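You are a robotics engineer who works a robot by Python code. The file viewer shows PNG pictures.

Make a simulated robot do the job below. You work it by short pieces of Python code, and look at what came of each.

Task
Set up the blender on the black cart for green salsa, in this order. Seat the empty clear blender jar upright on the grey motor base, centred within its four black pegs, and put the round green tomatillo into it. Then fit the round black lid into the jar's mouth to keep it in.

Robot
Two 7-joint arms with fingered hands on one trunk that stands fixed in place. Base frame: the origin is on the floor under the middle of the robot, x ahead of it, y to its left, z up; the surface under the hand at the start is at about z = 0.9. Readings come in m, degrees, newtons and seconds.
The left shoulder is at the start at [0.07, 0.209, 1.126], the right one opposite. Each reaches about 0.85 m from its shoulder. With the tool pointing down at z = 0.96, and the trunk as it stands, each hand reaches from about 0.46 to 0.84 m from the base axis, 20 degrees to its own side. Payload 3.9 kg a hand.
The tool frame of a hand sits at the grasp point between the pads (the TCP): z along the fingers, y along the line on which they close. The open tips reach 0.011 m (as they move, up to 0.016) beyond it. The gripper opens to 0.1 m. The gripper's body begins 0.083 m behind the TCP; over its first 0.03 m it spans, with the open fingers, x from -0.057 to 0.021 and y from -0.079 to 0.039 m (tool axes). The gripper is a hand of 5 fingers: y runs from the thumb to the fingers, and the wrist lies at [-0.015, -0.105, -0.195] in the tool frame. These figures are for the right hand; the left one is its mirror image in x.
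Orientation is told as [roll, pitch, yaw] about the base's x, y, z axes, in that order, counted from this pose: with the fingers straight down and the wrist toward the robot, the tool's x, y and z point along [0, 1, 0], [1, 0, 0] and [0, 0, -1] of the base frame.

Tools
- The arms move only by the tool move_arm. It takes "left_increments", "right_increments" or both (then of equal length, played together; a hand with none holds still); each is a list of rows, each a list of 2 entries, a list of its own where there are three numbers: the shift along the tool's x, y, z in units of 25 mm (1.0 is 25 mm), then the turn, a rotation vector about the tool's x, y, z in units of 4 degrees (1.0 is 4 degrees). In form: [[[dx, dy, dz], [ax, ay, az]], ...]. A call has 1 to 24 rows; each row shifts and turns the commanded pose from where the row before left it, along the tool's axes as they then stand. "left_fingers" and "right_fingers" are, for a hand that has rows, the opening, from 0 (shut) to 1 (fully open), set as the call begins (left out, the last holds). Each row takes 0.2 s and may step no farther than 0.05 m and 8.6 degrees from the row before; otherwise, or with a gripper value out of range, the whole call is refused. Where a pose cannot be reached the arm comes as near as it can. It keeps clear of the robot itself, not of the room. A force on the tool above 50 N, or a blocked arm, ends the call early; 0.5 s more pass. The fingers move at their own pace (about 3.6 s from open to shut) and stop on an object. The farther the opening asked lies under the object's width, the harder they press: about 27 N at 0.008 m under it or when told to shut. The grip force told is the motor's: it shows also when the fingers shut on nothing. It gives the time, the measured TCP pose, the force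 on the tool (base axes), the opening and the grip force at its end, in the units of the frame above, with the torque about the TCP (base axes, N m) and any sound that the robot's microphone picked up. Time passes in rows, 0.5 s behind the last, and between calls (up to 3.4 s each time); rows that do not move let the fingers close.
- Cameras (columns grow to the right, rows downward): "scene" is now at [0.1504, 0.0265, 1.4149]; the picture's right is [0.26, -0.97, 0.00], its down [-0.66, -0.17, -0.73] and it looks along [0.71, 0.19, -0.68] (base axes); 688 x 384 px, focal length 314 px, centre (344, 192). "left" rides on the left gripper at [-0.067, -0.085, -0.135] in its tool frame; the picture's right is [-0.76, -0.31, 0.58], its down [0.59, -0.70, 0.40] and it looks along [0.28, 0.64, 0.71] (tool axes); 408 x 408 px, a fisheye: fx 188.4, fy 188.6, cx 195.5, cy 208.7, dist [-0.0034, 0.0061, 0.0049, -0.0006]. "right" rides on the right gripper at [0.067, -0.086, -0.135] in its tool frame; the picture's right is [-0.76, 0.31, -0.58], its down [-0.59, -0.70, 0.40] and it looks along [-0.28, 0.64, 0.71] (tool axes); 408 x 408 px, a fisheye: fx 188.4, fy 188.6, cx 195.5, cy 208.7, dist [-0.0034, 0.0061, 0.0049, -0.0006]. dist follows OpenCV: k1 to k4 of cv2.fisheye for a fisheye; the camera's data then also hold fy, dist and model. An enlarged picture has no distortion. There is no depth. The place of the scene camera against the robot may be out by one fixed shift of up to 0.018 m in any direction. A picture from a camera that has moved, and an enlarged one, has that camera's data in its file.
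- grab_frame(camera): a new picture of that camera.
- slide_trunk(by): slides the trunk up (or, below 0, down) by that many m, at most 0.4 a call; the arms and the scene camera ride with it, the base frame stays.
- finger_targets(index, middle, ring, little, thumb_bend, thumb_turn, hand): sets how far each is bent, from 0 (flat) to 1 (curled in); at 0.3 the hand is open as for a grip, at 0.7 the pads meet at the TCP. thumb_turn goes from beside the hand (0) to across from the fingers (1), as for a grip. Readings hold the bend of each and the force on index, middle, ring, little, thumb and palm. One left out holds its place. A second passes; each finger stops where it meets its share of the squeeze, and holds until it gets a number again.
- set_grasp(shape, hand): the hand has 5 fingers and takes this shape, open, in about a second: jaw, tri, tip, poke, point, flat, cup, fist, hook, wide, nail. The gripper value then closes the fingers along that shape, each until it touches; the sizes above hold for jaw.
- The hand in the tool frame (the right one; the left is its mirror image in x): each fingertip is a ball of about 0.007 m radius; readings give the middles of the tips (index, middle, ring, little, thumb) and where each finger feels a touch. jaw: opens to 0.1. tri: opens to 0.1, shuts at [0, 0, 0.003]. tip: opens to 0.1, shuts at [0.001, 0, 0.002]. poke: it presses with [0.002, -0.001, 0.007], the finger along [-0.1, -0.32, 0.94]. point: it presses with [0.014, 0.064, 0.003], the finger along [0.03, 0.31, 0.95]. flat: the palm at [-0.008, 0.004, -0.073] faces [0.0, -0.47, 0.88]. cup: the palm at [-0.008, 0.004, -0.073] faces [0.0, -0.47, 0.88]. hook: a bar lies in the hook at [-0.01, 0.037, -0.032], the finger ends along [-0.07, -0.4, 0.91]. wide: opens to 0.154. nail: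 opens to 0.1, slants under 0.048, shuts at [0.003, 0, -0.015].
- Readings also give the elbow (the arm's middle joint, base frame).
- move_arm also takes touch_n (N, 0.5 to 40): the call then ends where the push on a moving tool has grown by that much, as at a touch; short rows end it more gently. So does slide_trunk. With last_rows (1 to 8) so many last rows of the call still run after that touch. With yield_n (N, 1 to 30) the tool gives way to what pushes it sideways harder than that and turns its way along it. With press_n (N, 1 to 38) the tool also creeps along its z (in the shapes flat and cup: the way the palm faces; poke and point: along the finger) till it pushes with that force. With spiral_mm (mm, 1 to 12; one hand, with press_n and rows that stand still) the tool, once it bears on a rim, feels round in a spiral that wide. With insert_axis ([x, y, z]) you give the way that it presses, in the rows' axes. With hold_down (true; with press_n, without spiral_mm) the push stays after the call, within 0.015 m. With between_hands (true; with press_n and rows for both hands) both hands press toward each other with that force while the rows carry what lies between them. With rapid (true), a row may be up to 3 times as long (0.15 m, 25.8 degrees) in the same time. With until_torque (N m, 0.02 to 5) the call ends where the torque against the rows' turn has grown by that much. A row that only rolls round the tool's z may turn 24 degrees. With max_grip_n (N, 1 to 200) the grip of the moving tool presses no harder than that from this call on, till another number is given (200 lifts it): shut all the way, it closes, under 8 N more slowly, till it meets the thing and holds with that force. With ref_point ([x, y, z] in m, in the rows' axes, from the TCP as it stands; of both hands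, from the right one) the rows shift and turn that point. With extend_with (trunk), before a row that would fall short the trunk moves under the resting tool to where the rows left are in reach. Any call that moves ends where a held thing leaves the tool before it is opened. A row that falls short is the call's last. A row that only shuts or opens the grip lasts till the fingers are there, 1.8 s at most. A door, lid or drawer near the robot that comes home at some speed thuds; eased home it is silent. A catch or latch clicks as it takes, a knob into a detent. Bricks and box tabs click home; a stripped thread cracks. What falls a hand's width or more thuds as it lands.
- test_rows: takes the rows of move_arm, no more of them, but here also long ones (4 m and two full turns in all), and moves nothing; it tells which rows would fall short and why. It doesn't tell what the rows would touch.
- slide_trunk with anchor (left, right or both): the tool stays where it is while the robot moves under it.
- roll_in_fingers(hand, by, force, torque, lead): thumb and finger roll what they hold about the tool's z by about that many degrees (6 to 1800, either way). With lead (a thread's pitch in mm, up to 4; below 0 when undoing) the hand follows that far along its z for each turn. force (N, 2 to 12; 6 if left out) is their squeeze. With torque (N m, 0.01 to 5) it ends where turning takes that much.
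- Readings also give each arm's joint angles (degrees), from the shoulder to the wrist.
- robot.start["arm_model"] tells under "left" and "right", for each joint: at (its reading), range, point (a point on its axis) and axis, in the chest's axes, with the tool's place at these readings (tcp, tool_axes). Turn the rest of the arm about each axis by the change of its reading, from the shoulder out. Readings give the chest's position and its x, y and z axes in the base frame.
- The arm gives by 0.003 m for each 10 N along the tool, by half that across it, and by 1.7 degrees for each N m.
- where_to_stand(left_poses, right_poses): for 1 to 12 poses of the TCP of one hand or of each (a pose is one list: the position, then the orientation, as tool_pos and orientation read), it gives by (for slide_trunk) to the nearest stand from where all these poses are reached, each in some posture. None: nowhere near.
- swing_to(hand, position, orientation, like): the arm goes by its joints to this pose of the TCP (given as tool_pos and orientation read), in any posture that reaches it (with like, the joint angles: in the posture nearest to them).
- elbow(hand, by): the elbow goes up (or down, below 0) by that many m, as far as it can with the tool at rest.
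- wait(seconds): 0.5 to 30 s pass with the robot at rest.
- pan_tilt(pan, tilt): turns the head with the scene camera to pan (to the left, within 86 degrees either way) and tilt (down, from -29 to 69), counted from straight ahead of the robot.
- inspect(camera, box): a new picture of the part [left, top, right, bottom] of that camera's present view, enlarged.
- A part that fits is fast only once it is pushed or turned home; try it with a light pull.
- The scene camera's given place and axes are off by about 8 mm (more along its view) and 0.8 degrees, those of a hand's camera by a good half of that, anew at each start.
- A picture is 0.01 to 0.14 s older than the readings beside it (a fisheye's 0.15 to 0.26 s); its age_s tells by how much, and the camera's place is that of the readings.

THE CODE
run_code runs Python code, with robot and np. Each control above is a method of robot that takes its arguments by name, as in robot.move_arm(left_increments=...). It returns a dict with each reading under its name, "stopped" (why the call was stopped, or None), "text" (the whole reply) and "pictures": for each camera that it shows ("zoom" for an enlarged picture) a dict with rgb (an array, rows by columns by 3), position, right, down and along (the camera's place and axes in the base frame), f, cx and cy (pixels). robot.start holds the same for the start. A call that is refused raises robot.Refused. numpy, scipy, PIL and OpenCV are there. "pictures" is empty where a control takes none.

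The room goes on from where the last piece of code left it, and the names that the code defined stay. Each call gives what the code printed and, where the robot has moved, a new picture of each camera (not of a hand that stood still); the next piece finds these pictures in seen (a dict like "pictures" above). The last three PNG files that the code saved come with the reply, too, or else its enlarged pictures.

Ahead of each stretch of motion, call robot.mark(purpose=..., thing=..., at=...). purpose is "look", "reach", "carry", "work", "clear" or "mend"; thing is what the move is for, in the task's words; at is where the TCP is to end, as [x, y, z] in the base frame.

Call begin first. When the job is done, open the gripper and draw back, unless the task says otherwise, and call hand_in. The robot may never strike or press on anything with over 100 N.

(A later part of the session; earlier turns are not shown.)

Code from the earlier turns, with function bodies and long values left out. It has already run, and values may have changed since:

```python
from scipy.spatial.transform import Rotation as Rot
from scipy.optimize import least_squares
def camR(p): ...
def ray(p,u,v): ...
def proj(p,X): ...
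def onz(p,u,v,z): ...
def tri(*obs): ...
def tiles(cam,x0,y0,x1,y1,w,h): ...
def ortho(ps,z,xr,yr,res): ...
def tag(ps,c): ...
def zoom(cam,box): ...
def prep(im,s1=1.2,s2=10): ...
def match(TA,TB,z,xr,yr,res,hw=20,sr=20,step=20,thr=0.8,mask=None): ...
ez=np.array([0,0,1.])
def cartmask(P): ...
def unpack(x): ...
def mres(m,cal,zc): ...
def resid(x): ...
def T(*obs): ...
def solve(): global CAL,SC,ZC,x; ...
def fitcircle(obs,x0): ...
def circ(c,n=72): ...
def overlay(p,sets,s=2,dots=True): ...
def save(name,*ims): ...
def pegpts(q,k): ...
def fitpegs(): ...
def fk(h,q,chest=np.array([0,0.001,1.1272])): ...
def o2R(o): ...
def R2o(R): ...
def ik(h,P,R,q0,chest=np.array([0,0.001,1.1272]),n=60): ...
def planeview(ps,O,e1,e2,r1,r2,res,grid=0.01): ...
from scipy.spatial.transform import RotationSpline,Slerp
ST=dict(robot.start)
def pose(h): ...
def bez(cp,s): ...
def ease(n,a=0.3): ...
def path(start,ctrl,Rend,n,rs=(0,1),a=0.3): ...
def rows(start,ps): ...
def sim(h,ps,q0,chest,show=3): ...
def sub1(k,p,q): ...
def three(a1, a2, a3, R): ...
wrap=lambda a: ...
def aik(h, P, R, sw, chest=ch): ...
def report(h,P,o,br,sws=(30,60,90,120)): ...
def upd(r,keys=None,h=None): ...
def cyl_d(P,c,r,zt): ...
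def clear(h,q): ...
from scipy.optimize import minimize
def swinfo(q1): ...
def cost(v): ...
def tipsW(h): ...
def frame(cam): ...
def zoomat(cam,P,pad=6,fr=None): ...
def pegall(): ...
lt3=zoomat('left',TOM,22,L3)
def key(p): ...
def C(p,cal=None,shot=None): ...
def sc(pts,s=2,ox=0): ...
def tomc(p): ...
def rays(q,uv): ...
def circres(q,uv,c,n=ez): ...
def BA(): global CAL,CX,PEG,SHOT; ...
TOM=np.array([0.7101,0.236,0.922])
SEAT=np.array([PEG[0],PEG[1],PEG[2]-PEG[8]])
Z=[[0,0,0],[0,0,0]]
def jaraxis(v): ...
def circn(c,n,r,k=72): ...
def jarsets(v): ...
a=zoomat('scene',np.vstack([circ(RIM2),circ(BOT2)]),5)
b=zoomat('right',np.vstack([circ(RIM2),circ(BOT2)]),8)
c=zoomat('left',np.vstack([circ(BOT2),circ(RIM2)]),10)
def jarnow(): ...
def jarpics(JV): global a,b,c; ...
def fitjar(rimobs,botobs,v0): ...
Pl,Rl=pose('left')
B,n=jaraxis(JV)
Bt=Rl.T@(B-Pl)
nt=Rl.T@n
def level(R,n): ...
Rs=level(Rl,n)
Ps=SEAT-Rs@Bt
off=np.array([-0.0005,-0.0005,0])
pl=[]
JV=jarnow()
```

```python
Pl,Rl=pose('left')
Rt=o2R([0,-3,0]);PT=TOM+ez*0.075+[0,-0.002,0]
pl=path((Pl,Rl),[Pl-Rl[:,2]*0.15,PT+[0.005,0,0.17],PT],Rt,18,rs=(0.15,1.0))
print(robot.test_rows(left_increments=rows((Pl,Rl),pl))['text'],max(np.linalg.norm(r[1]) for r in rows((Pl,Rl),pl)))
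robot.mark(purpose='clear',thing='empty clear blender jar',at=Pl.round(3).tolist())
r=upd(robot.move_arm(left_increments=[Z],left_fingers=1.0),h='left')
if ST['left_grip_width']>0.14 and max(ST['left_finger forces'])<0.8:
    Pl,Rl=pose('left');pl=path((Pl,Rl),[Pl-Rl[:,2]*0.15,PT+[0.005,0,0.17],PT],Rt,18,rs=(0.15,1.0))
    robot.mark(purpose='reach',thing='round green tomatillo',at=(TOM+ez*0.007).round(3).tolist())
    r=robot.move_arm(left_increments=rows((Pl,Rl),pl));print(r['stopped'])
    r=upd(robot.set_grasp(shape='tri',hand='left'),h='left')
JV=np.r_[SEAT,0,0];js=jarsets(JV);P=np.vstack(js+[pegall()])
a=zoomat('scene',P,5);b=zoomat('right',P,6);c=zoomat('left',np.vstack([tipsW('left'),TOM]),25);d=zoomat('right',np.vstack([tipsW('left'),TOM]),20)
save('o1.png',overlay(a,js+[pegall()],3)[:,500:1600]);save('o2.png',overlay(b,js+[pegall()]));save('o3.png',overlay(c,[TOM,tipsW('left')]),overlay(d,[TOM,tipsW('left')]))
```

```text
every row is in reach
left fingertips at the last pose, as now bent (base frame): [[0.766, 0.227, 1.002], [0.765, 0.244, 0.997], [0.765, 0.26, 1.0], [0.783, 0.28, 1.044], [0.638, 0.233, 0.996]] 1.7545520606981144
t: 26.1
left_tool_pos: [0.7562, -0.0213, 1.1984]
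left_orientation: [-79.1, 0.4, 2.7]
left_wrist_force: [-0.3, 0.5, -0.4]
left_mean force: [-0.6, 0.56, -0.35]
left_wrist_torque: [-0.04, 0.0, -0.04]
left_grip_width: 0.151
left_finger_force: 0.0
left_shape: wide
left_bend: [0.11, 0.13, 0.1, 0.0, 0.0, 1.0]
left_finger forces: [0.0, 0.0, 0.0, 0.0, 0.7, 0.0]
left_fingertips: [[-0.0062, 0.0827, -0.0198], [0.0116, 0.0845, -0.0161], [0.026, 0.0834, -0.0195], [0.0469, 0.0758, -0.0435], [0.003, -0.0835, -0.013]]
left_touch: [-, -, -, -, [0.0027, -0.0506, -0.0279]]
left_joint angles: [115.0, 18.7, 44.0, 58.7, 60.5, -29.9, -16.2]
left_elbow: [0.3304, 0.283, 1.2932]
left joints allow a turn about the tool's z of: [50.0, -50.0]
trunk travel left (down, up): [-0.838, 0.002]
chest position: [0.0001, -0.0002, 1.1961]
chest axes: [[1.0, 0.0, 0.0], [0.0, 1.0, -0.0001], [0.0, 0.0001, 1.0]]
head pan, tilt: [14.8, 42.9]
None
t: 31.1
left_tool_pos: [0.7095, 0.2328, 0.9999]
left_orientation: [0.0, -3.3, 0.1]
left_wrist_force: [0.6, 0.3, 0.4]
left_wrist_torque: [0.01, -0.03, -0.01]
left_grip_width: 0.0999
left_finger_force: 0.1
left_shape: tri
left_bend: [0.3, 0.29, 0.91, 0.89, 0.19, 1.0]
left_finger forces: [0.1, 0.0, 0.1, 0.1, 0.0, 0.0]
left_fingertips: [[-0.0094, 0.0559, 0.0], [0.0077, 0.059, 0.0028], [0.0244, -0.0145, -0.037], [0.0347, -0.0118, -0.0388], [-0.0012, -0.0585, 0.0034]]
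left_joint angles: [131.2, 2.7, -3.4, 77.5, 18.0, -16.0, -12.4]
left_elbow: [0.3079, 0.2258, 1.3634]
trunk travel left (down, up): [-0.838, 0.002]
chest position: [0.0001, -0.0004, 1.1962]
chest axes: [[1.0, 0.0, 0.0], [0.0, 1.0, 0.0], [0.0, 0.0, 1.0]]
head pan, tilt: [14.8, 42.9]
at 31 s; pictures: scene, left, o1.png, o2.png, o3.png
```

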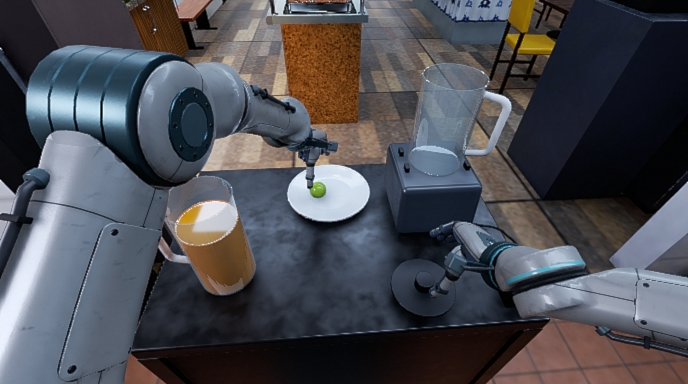

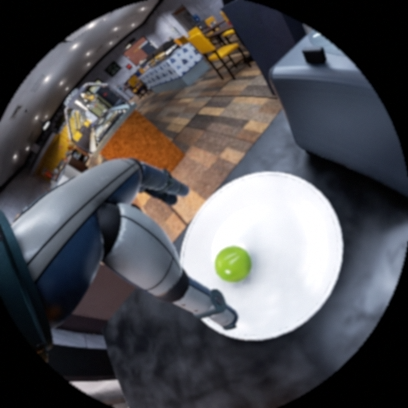

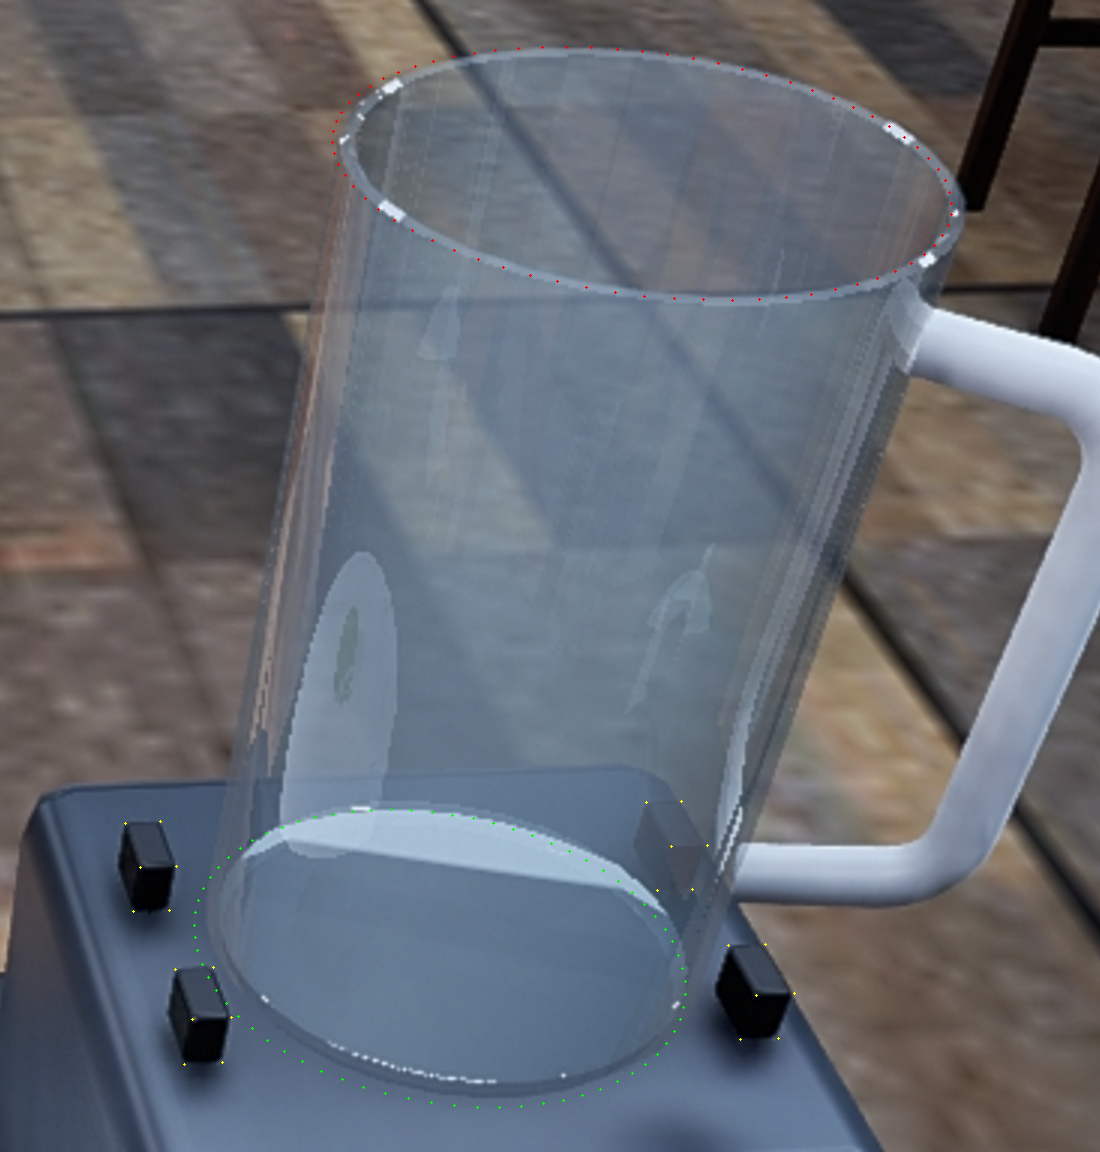

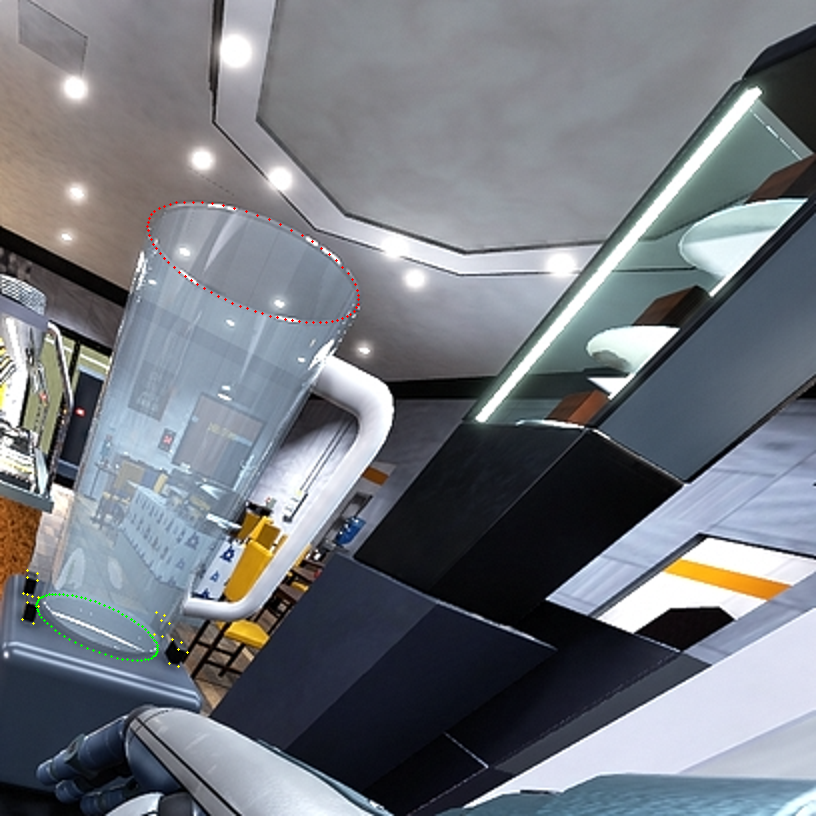

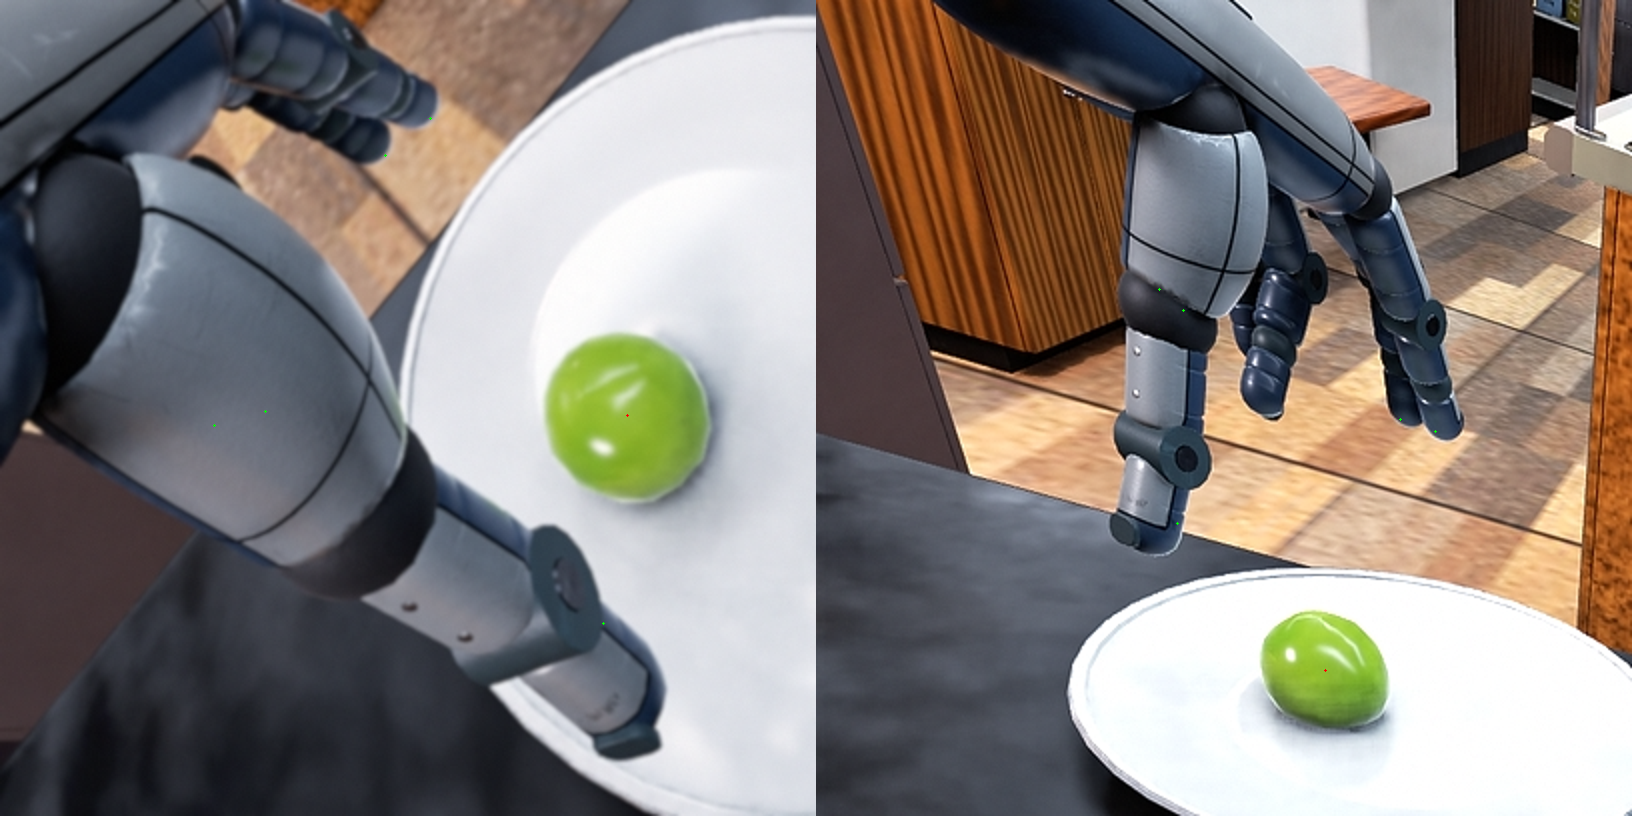

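```python
aS,bS=a,b
print(T((c,)+tomc(c)[0],(d,(1325-816)/2,668/2),(lt3,)+tomc(lt3)[0]))
Pl,Rl=pose('left');GT=TOM+[-0.0003,0.0008,0.0065]
r=robot.move_arm(left_increments=rows((Pl,Rl),path((Pl,Rl),[GT+ez*0.03,GT],Rt,7)),left_fingers=0.62,max_grip_n=7);upd(r,h='left')
r=upd(robot.move_arm(left_increments=[Z,Z],left_fingers=0.0,max_grip_n=7),h='left')
c=zoomat('left',np.vstack([tipsW('left'),TOM]),25);d=zoomat('right',np.vstack([tipsW('left'),TOM,TOM+ez*0.1]),16);a=zoomat('scene',np.vstack([tipsW('left'),TOM,TOM+ez*0.1]),16)
save('o3.png',overlay(c,[TOM,tipsW('left')]),overlay(d,[TOM,tipsW('left')]));save('o1.png',overlay(a,[TOM,tipsW('left')]))
```

```text
(array([0.7103, 0.2366, 0.9225]), [0.0003, 0.0002, 0.0005])
t: 33.0
left_tool_pos: [0.7119, 0.2369, 0.9272]
left_orientation: [0.2, -2.8, 0.0]
left_wrist_force: [0.7, 0.4, 0.3]
left_wrist_torque: [0.02, 0.0, -0.05]
left_grip_width: 0.0639
left_finger_force: 0.0
left_shape: tri
left_bend: [0.44, 0.45, 0.94, 0.95, 0.45, 0.99]
left_finger forces: [0.0, 0.1, 0.0, 0.0, 0.0, 0.0]
left_fingertips: [[-0.0089, 0.0378, 0.004], [0.0088, 0.0382, 0.0046], [0.0243, -0.0159, -0.0412], [0.0342, -0.0148, -0.048], [-0.0002, -0.0396, 0.0023]]
left_joint angles: [122.1, 4.9, -1.4, 74.6, 15.7, -9.2, -15.8]
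left_elbow: [0.3285, 0.2356, 1.323]
left joints allow a turn about the tool's z of: [60.0, -20.0]
trunk travel left (down, up): [-0.838, 0.002]
chest position: [0.0002, -0.0005, 1.1962]
chest axes: [[1.0, 0.0, -0.0001], [0.0, 1.0, 0.0001], [0.0001, -0.0001, 1.0]]
head pan, tilt: [14.8, 42.9]
t: 35.7
left_tool_pos: [0.7117, 0.2387, 0.9276]
left_orientation: [0.3, -2.9, 0.1]
left_wrist_force: [-0.3, 0.0, 0.9]
left_mean force: [-0.05, -0.06, 0.33]
left_wrist_torque: [0.01, -0.04, 0.0]
left_grip_width: 0.0388
left_finger_force: 6.9
left_shape: tri
left_bend: [0.5, 0.65, 0.98, 1.0, 0.52, 1.0]
left_finger forces: [0.1, 6.3, 0.0, 0.0, 5.9, 0.0]
left_fingertips: [[-0.0083, 0.0304, 0.0039], [0.008, 0.014, 0.0055], [0.0229, -0.0193, -0.0487], [0.0321, -0.0185, -0.0586], [-0.0009, -0.0326, 0.0033]]
left_touch: [-, [0.0058, 0.0089, 0.0061], -, -, [-0.0006, -0.028, 0.0036]]
left_joint angles: [122.2, 4.9, -1.4, 74.7, 15.7, -9.1, -15.8]
left_elbow: [0.325, 0.2344, 1.3269]
left joints allow a turn about the tool's z of: [60.0, -20.0]
trunk travel left (down, up): [-0.838, 0.002]
chest position: [0.0, -0.0004, 1.1962]
chest axes: [[1.0, 0.0, 0.0001], [0.0, 1.0, 0.0], [-0.0001, 0.0, 1.0]]
head pan, tilt: [14.8, 42.9]
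at 36 s; pictures: scene, left, o3.png, o1.png
```

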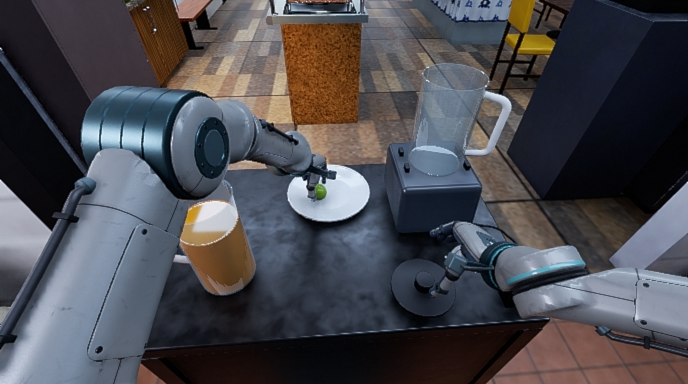

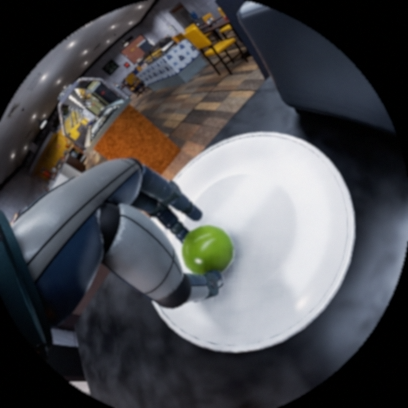

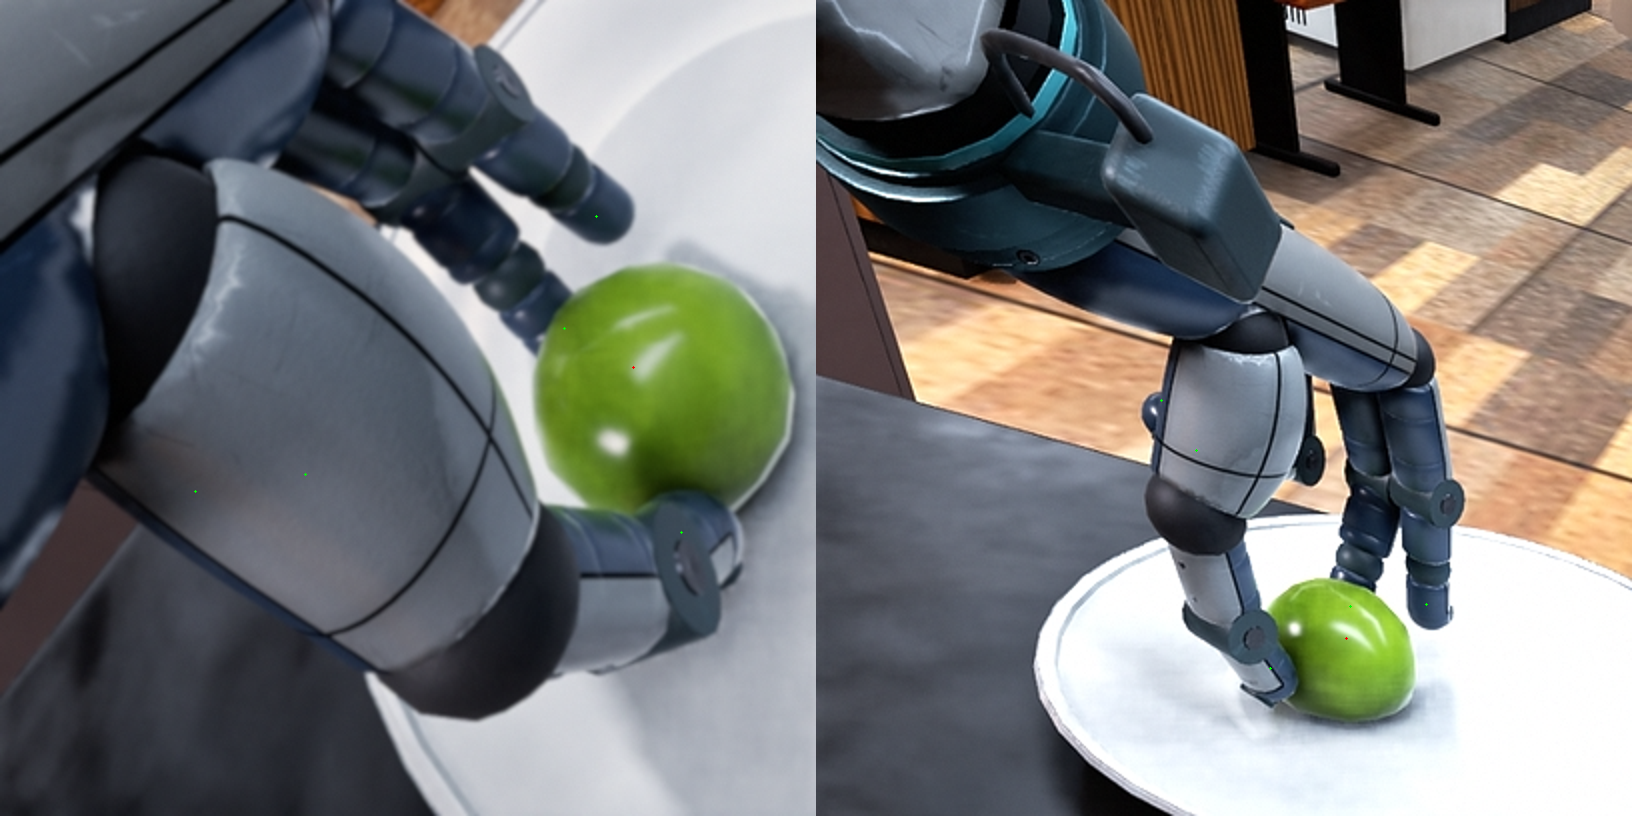

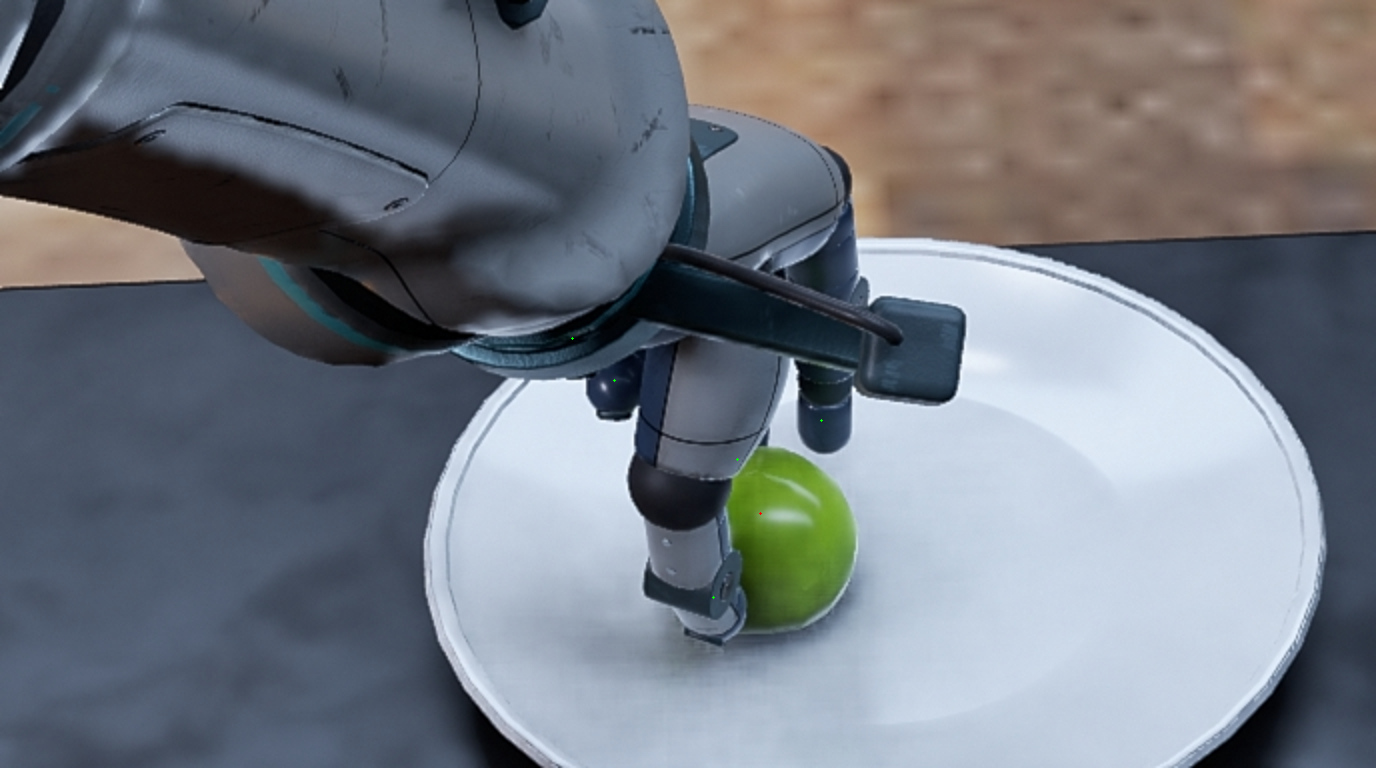

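```python
Pl,Rl=pose('left')
X=T((c,)+tomc(c)[0],(d,(1340-816)/2,649/2));print(X,Rl.T@(X[0]-Pl))
r=upd(robot.finger_targets(index=0.7,hand='left'),h='left')
c=zoomat('left',np.vstack([tipsW('left'),TOM]),25);d=zoomat('right',np.vstack([tipsW('left'),TOM,TOM+ez*0.1]),16);a=zoomat('scene',np.vstack([tipsW('left'),TOM,TOM+ez*0.1]),16)
save('o3.png',overlay(c,[TOM,tipsW('left')]),overlay(d,[TOM,tipsW('left')]));save('o1.png',overlay(a,[TOM,tipsW('left')]))
```

```text
(array([0.7032, 0.2329, 0.9222]), [0.0, 0.0]) [-0.0058 -0.0088  0.0049]
t: 36.6
left_tool_pos: [0.7115, 0.2387, 0.9275]
left_orientation: [0.3, -2.6, 0.0]
left_wrist_force: [0.2, -0.3, 1.6]
left_mean force: [0.69, 0.29, 0.93]
left_wrist_torque: [0.01, -0.02, -0.02]
left_grip_width: 0.0447
left_finger_force: 6.2
left_shape: fingers
left_bend: [0.55, 0.65, 1.0, 1.0, 0.52, 1.0]
left_finger forces: [0.1, 6.7, 0.1, 0.0, 5.9, 0.1]
left_fingertips: [[-0.0079, 0.025, 0.0036], [0.008, 0.014, 0.0055], [0.0233, -0.0195, -0.0522], [0.0322, -0.0182, -0.0595], [0.0, -0.0337, 0.0027]]
left_touch: [-, [0.0064, 0.009, 0.0062], -, -, [-0.0012, -0.0276, 0.0046]]
left_joint angles: [122.2, 4.9, -1.4, 74.7, 15.7, -9.1, -15.8]
left_elbow: [0.325, 0.2344, 1.3269]
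trunk travel left (down, up): [-0.838, 0.002]
chest position: [0.0, -0.0004, 1.1962]
chest axes: [[1.0, 0.0, 0.0001], [0.0, 1.0, 0.0], [-0.0001, 0.0, 1.0]]
head pan, tilt: [14.8, 42.9]
at 37 s; pictures: scene, left, o3.png, o1.png
```

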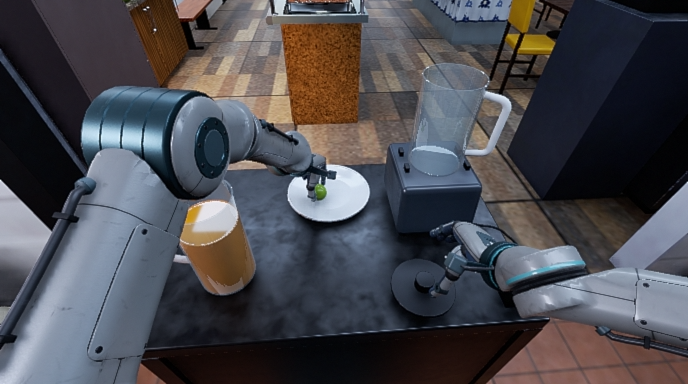

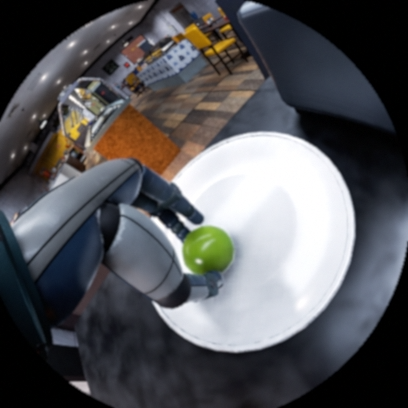

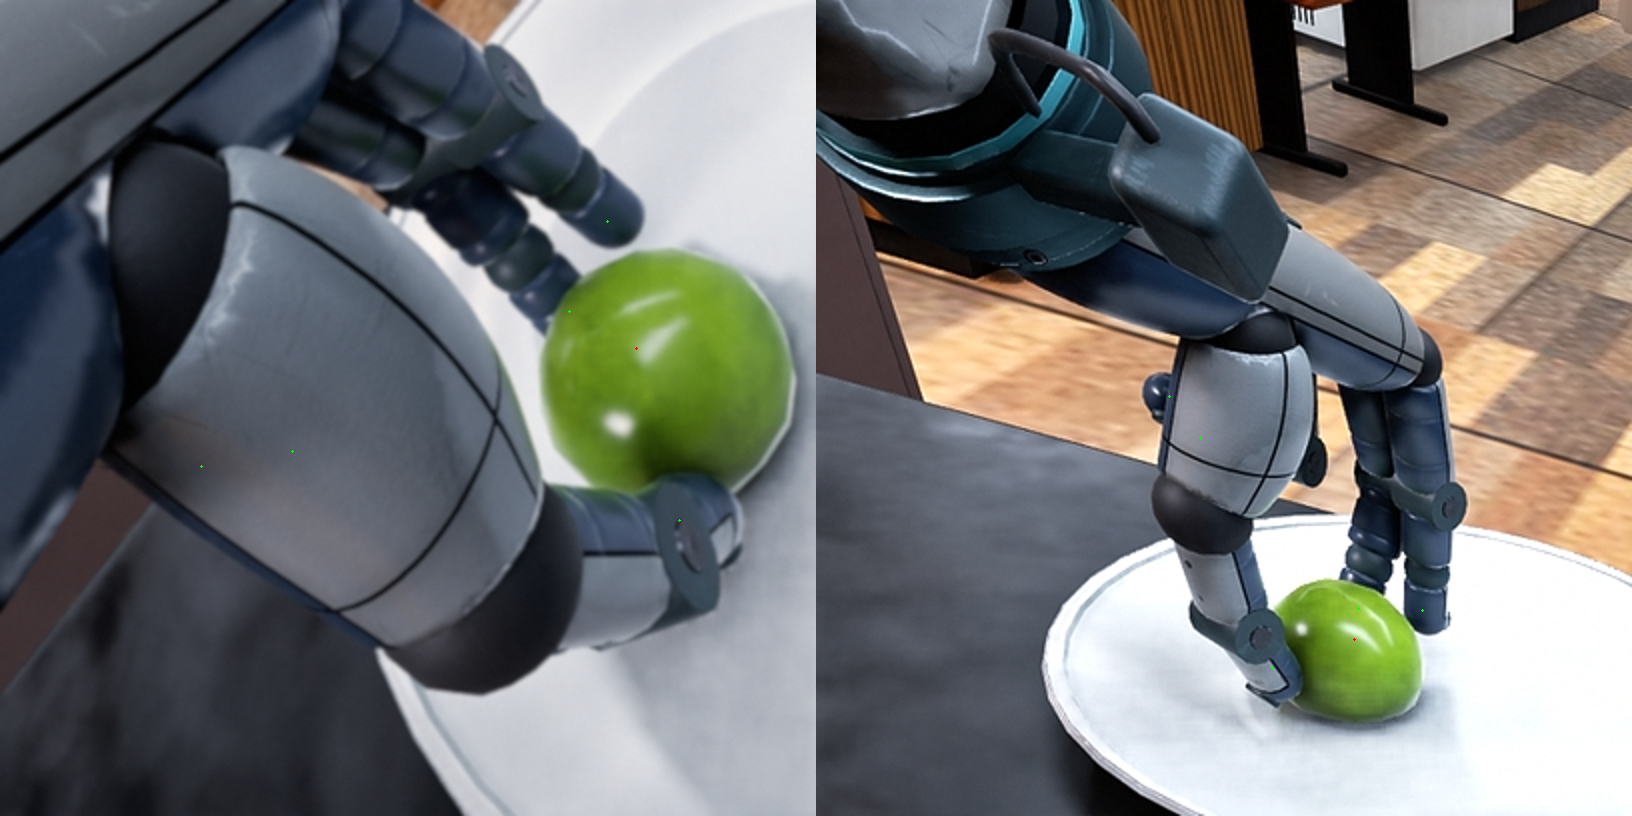

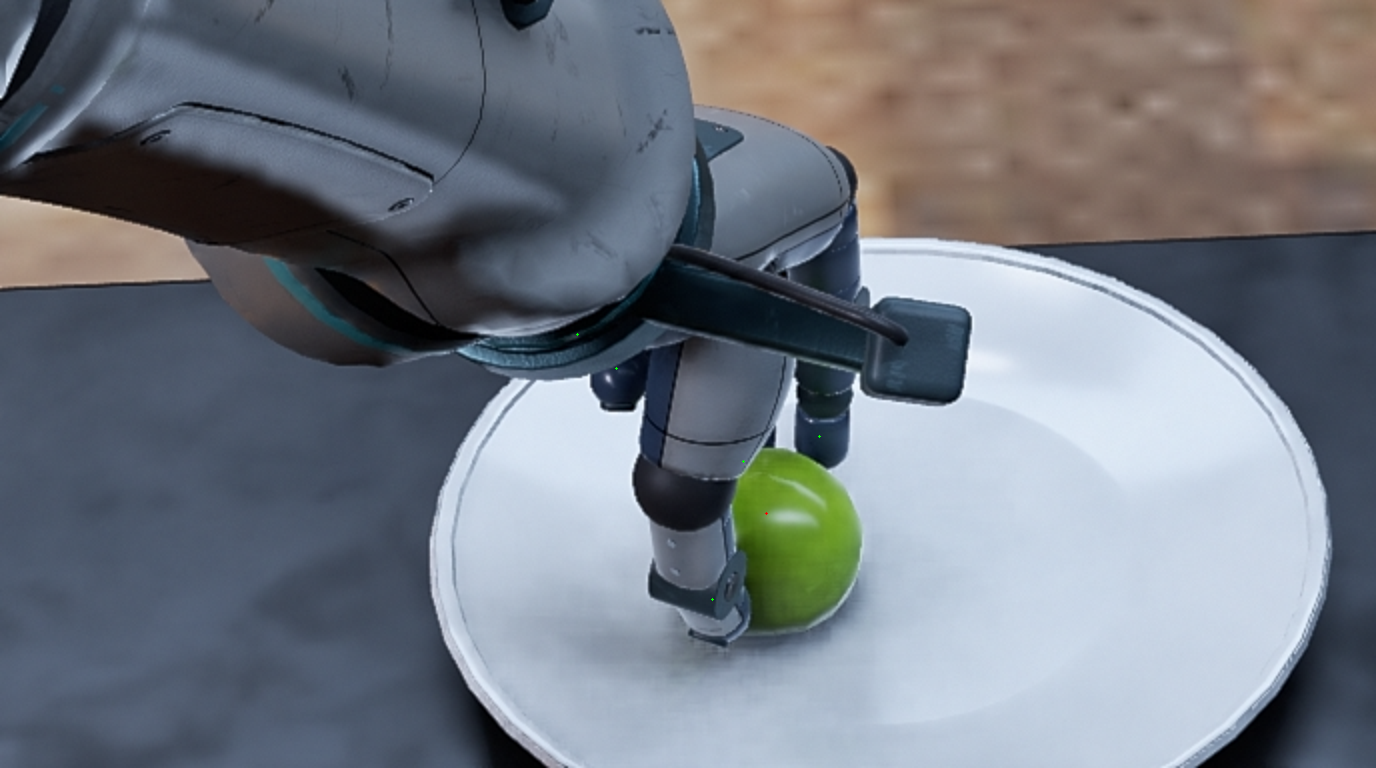

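```python
Pl,Rl=pose('left')
def TT(*obs):
    X,e=T(*obs);return (Rl.T@(X-Pl)).round(4),e
D=lambda u,v:(d,(u-816)/2,v/2);A_=lambda u,v:(a,u/2,v/2);C_=lambda u,v:(c,u/2,v/2)
print('thumb MCP',TT(D(1203,512),A_(684,483)),'r',25.5/a['f']*((Pl-a['position'])@a['along']-0.06))
print('index PIP disc',TT(D(1450,507),C_(510,88),A_(861,305)))
print('thumb IP disc',TT(D(1260,636),A_(729,584),C_(688,550)))
print('index MCP',TT(D(1415,357),A_(826,180)))
print('cam corner',TT(D(1252,303),A_(955,398)))
save('o1.png',planeview([d],Pl+Rl[:,0]*0.0,Rl[:,1],Rl[:,2],(-0.13,0.07),(-0.16,0.04),0.00025),planeview([d],Pl+Rl[:,0]*0.018,Rl[:,1],Rl[:,2],(-0.13,0.07),(-0.16,0.04),0.00025))
r=upd(robot.wait(seconds=1.2),h='left')
JV=fitjar([(aS,sc([(338,143),(385,83),(470,55),(590,47),(740,63),(900,123),(950,172),(965,218),(930,265),(860,293),(740,306),(590,294),(480,264),(385,211)],3,-500)),
           (bS,sc([(148,232),(163,206),(205,202),(280,221),(335,256),(360,297),(348,319),(310,323),(240,306),(175,267)]))],
          [(aS,sc([(207,930),(250,1005),(340,1064),(480,1096),(580,1085),(660,1045),(686,985)],3,-500))],JV)
```

```text
thumb MCP (array([-0.0022, -0.0484, -0.0506]), [0.0002, 0.0002]) r 0.01120242569968645
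index PIP disc (array([-0.0166,  0.0328, -0.0331]), [0.0008, 0.0007, 0.0015])
thumb IP disc (array([-0.0088, -0.0446, -0.0162]), [0.0002, 0.0001, 0.0001])
index MCP (array([-0.0129,  0.0267, -0.077 ]), [0.0001, 0.0001])
cam corner (array([-0.0774, -0.0962, -0.1368]), [0.0011, 0.0011])
t: 37.8
left_tool_pos: [0.7114, 0.2388, 0.9276]
left_orientation: [0.3, -2.6, 0.0]
left_wrist_force: [-0.7, 0.1, 1.3]
left_mean force: [-0.05, 0.3, 1.29]
left_wrist_torque: [0.02, 0.01, 0.02]
left_grip_width: 0.0438
left_finger_force: 6.1
left_shape: fingers
left_bend: [0.55, 0.65, 1.0, 1.0, 0.53, 1.0]
left_finger forces: [0.0, 6.9, 0.0, 0.0, 6.6, 0.0]
left_fingertips: [[-0.0079, 0.025, 0.0036], [0.008, 0.014, 0.0055], [0.0233, -0.0195, -0.0522], [0.0322, -0.0182, -0.0595], [-0.0008, -0.0336, 0.0032]]
left_touch: [-, [0.005, 0.0084, 0.0059], -, -, [-0.0016, -0.029, 0.0044]]
left_joint angles: [122.2, 4.9, -1.4, 74.7, 15.7, -9.1, -15.8]
left_elbow: [0.325, 0.2344, 1.3269]
trunk travel left (down, up): [-0.838, 0.002]
chest position: [-0.0001, -0.0004, 1.1962]
chest axes: [[1.0, 0.0, 0.0002], [0.0, 1.0, 0.0], [-0.0002, 0.0, 1.0]]
head pan, tilt: [14.8, 42.9]
bottom [ 0.7507 -0.0348  1.0408] top [ 0.7494 -0.035   1.2407] axis [-0.0063 -0.0008  1.    ] tilt 0.37 radii [0.0613 0.0582] rms 0.0004
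at 38 s; pictures: scene, o1.png
```

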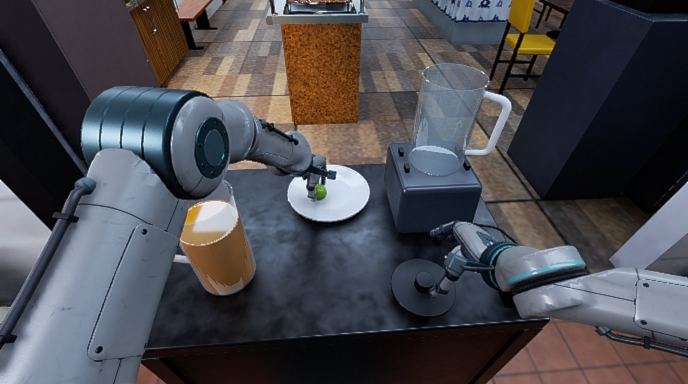

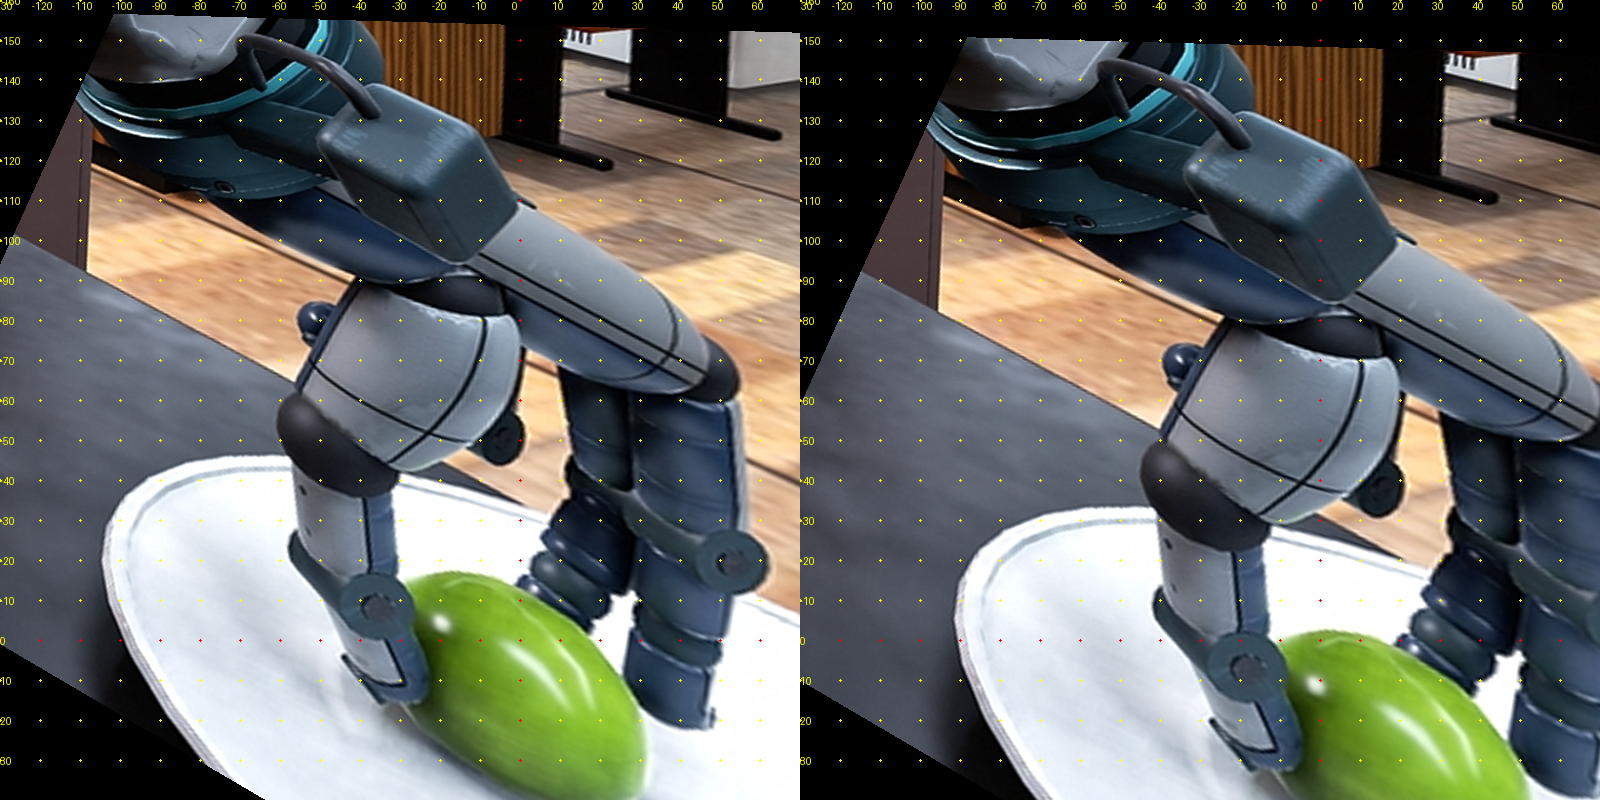

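```python
JC=np.array([0.7497,-0.0349,1.2405])
def seg(a,b,ra,rb,n=5): return [np.r_[np.array(a)*(1-t)+np.array(b)*t,ra*(1-t)+rb*t] for t in np.linspace(0,1,n)]
HS=[]
HS+=seg([-0.001,-0.034,0.003],[0,-0.045,-0.016],0.008,0.009,3)+seg([-0.005,-0.045,-0.016],[0.005,-0.045,-0.016],0.009,0.009,2)+seg([0,-0.045,-0.016],[-0.002,-0.0484,-0.0506],0.009,0.0115)+seg([-0.002,-0.0484,-0.0506],[-0.006,-0.028,-0.088],0.0115,0.018)
HS+=seg([-0.008,0.029,0.005],[-0.009,0.034,-0.033],0.007,0.009)+seg([-0.009,0.034,-0.033],[-0.011,0.027,-0.077],0.010,0.011)
HS+=seg([0.008,0.029,0.006],[0.008,0.034,-0.03],0.007,0.009)+seg([0.008,0.034,-0.03],[0.008,0.029,-0.076],0.009,0.011)
HS+=seg([0.026,0.02,-0.037],[0.027,0.025,-0.08],0.010,0.011)+seg([0.039,0.012,-0.048],[0.045,0.013,-0.088],0.010,0.012)+seg([0.039,0.012,-0.048],[0.033,-0.018,-0.055],0.009,0.008)
for xx in (-0.008,0.01,0.028,0.043): HS+=seg([xx,0.015,-0.085],[xx*0.85+0.002,-0.035,-0.105],0.013,0.016)+seg([xx*0.85+0.002,-0.035,-0.105],[xx*0.7+0.004,-0.075,-0.127],0.016,0.017)
HS+=[[-0.0058,-0.0088,0.005,0.022],[-0.07,-0.09,-0.14,0.022],[0.015,-0.075,-0.15,0.04]]
HS=np.array(HS)
def jclear(P,R,H=None):
    H=HS if H is None else H
    X=P+H[:,:3]@R.T-JC;r=np.hypot(X[:,0],X[:,1]);wall=0.0593+np.minimum(X[:,2],0)*0.005
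    return np.hypot(r-wall,np.maximum(X[:,2]+0.0015,0))-0.0015-H[:,3]
def reach(h,P,R): return np.linalg.norm(P+R@np.array([0.015 if h=='left' else -0.015,-0.1052,-0.1949])-np.array([0.07,0.2087 if h=='left' else -0.2087,1.196]))
v=np.array([0.015,0,0,-14,-20.])
for dep in (0.0,0.02,0.04,0.055,0.065,0.075,0.085):
    def f(u):
        P=JC+[u[0]/1000,u[1]/1000,-dep];R=o2R(u[2:]);cl=jclear(P,R)
        return 0.001*np.log(np.exp(-cl/0.001).sum())*1000+2e4*max(0,reach('left',P,R)-0.612)**2*5+0.001*((u[2]-5)**2+(u[4]+22)**2)
    s=minimize(f,[15,-5,5,-14,-22],method='BFGS');u=s.x;P=JC+[u[0]/1000,u[1]/1000,-dep];R=o2R(u[2:])
    print(dep,u.round(1),jclear(P,R).min().round(4),reach('left',P,R).round(3))
```

```text
0.0 [  9.7  -3.3   4.7 -16.  -21.1] 0.0107 0.612
0.02 [ 11.4  -4.1 -12.8 -11.6  -4. ] 0.0072 0.612
0.04 [ 15.4  -4.6  -1.6 -13.7 -15.2] 0.0033 0.612
0.055 [ 15.2  -4.    2.  -12.7 -18.2] 0.0035 0.612
0.065 [ 15.   -3.5   3.6 -12.  -19.6] 0.0035 0.612
0.075 [ 14.8  -2.7   5.2 -11.2 -20.8] 0.0036 0.612
0.085 [ 13.3  -2.6   6.1  -9.6 -21.3] 0.0011 0.614
at 38 s; pictures: none, as the robot has not moved
```

```python
Pl,Rl=pose('left')
PE=JC+[0.010,-0.003,0.012];RE=o2R([3,-18,-20]);RM=o2R([3,-25,-17])
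ctrl=[Pl,Pl+ez*0.22,np.array([0.70,0.21,1.37]),JC+[-0.012,0.01,0.10],PE]
sp=RotationSpline([0,0.75,1],Rot.from_matrix([Rl,RM,RE]))
ss=np.linspace(0,1,200);cur=np.array([bez(ctrl,s) for s in ss]);al=np.r_[0,np.cumsum(np.linalg.norm(np.diff(cur,axis=0),axis=1))]
sv=np.interp(ease(22,0.35)*al[-1],al,ss);pl=[(bez(ctrl,s),sp(s).as_matrix()) for s in sv]
for P,R in pl[10:]: print(P.round(3),R2o(R).round(0),jclear(P,R).min().round(3),reach('left',P,R).round(3))
rw=rows((Pl,Rl),pl);t=robot.test_rows(left_increments=rw)['text'];print(t,max(np.linalg.norm(r[0]) for r in rw))
ok=t.startswith('every') and min(jclear(P,R).min() for P,R in pl)>0.012 and max(np.linalg.norm(r[0]) for r in rw)<2
if ok:
    robot.mark(purpose='carry',thing='round green tomatillo',at=(JC+[0.015,-0.003,-0.07]).round(3).tolist())
    r=upd(robot.move_arm(left_increments=rw),h='left')
    RIMC=np.r_[JC,0.061]
    def mouthpics(h='left',H=None):
        global a,b,c
        P,R=pose(h);X=np.vstack([circ(RIMC),JC+ez*0.05,JC-ez*0.05]);a=zoomat('scene',X,6);b=zoomat('right',X,6);c=zoomat('left',circ(RIMC),6)
        S=[circ(RIMC),tipsW(h)]
        save('o1.png',overlay(a,S));save('o2.png',overlay(b,S),overlay(c,S))
    mouthpics()
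```

```text
[0.712 0.189 1.215] [  1. -18.  -9.] 0.141 0.515
[0.714 0.168 1.247] [  1. -20. -10.] 0.12 0.521
[0.717 0.141 1.275] [  2. -23. -12.] 0.097 0.529
[0.722 0.109 1.296] [  2. -24. -14.] 0.074 0.538
[0.728 0.072 1.308] [  3. -25. -16.] 0.053 0.551
[0.735 0.036 1.308] [  3. -25. -17.] 0.039 0.565
[0.742 0.005 1.3  ] [  3. -24. -18.] 0.033 0.581
[ 0.749 -0.018  1.286] [  3. -22. -19.] 0.028 0.594
[ 0.754 -0.031  1.271] [  3. -20. -19.] 0.024 0.603
[ 0.758 -0.036  1.26 ] [  3. -19. -20.] 0.018 0.608
[ 0.759 -0.038  1.254] [  3. -18. -20.] 0.016 0.609
[ 0.76  -0.038  1.252] [  3. -18. -20.] 0.016 0.609
every row is in reach
left fingertips at the last pose, as now bent (base frame): [[0.779, -0.054, 1.257], [0.773, -0.035, 1.253], [0.732, -0.007, 1.298], [0.733, 0.001, 1.306], [0.729, -0.028, 1.24]] 1.5531080259595595
t: 39.1
left_tool_pos: [0.7089, 0.2357, 0.9801]
left_orientation: [0.5, -4.8, -1.4]
left_wrist_force: [-0.8, -0.5, -0.3]
left_wrist_torque: [-0.01, 0.02, -0.01]
left_grip_width: 0.0299
left_finger_force: 0.1
left_shape: fingers
left_bend: [0.57, 0.73, 1.0, 1.0, 0.57, 1.0]
left_finger forces: [0.0, 0.1, 0.1, 0.1, 0.1, 0.0]
left_fingertips: [[-0.0081, 0.0219, 0.004], [0.0092, 0.0029, 0.0014], [0.0233, -0.0195, -0.0522], [0.0322, -0.0182, -0.0595], [-0.0005, -0.0232, 0.0016]]
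left_joint angles: [129.3, 5.7, -1.0, 78.6, 14.9, -10.7, -16.4]
left_elbow: [0.3107, 0.2366, 1.3535]
left joints allow a turn about the tool's z of: [70.0, -20.0]
trunk travel left (down, up): [-0.837, 0.003]
chest position: [-0.0015, 0.0, 1.1955]
chest axes: [[1.0, 0.0, 0.0006], [0.0, 1.0, 0.0003], [-0.0006, -0.0003, 1.0]]
head pan, tilt: [14.8, 42.9]
stopped in row 5 (left hand): the held thing left the tool; the commanded pose is now the measured one
at 39 s; pictures: scene, left, o1.png, o2.png
```

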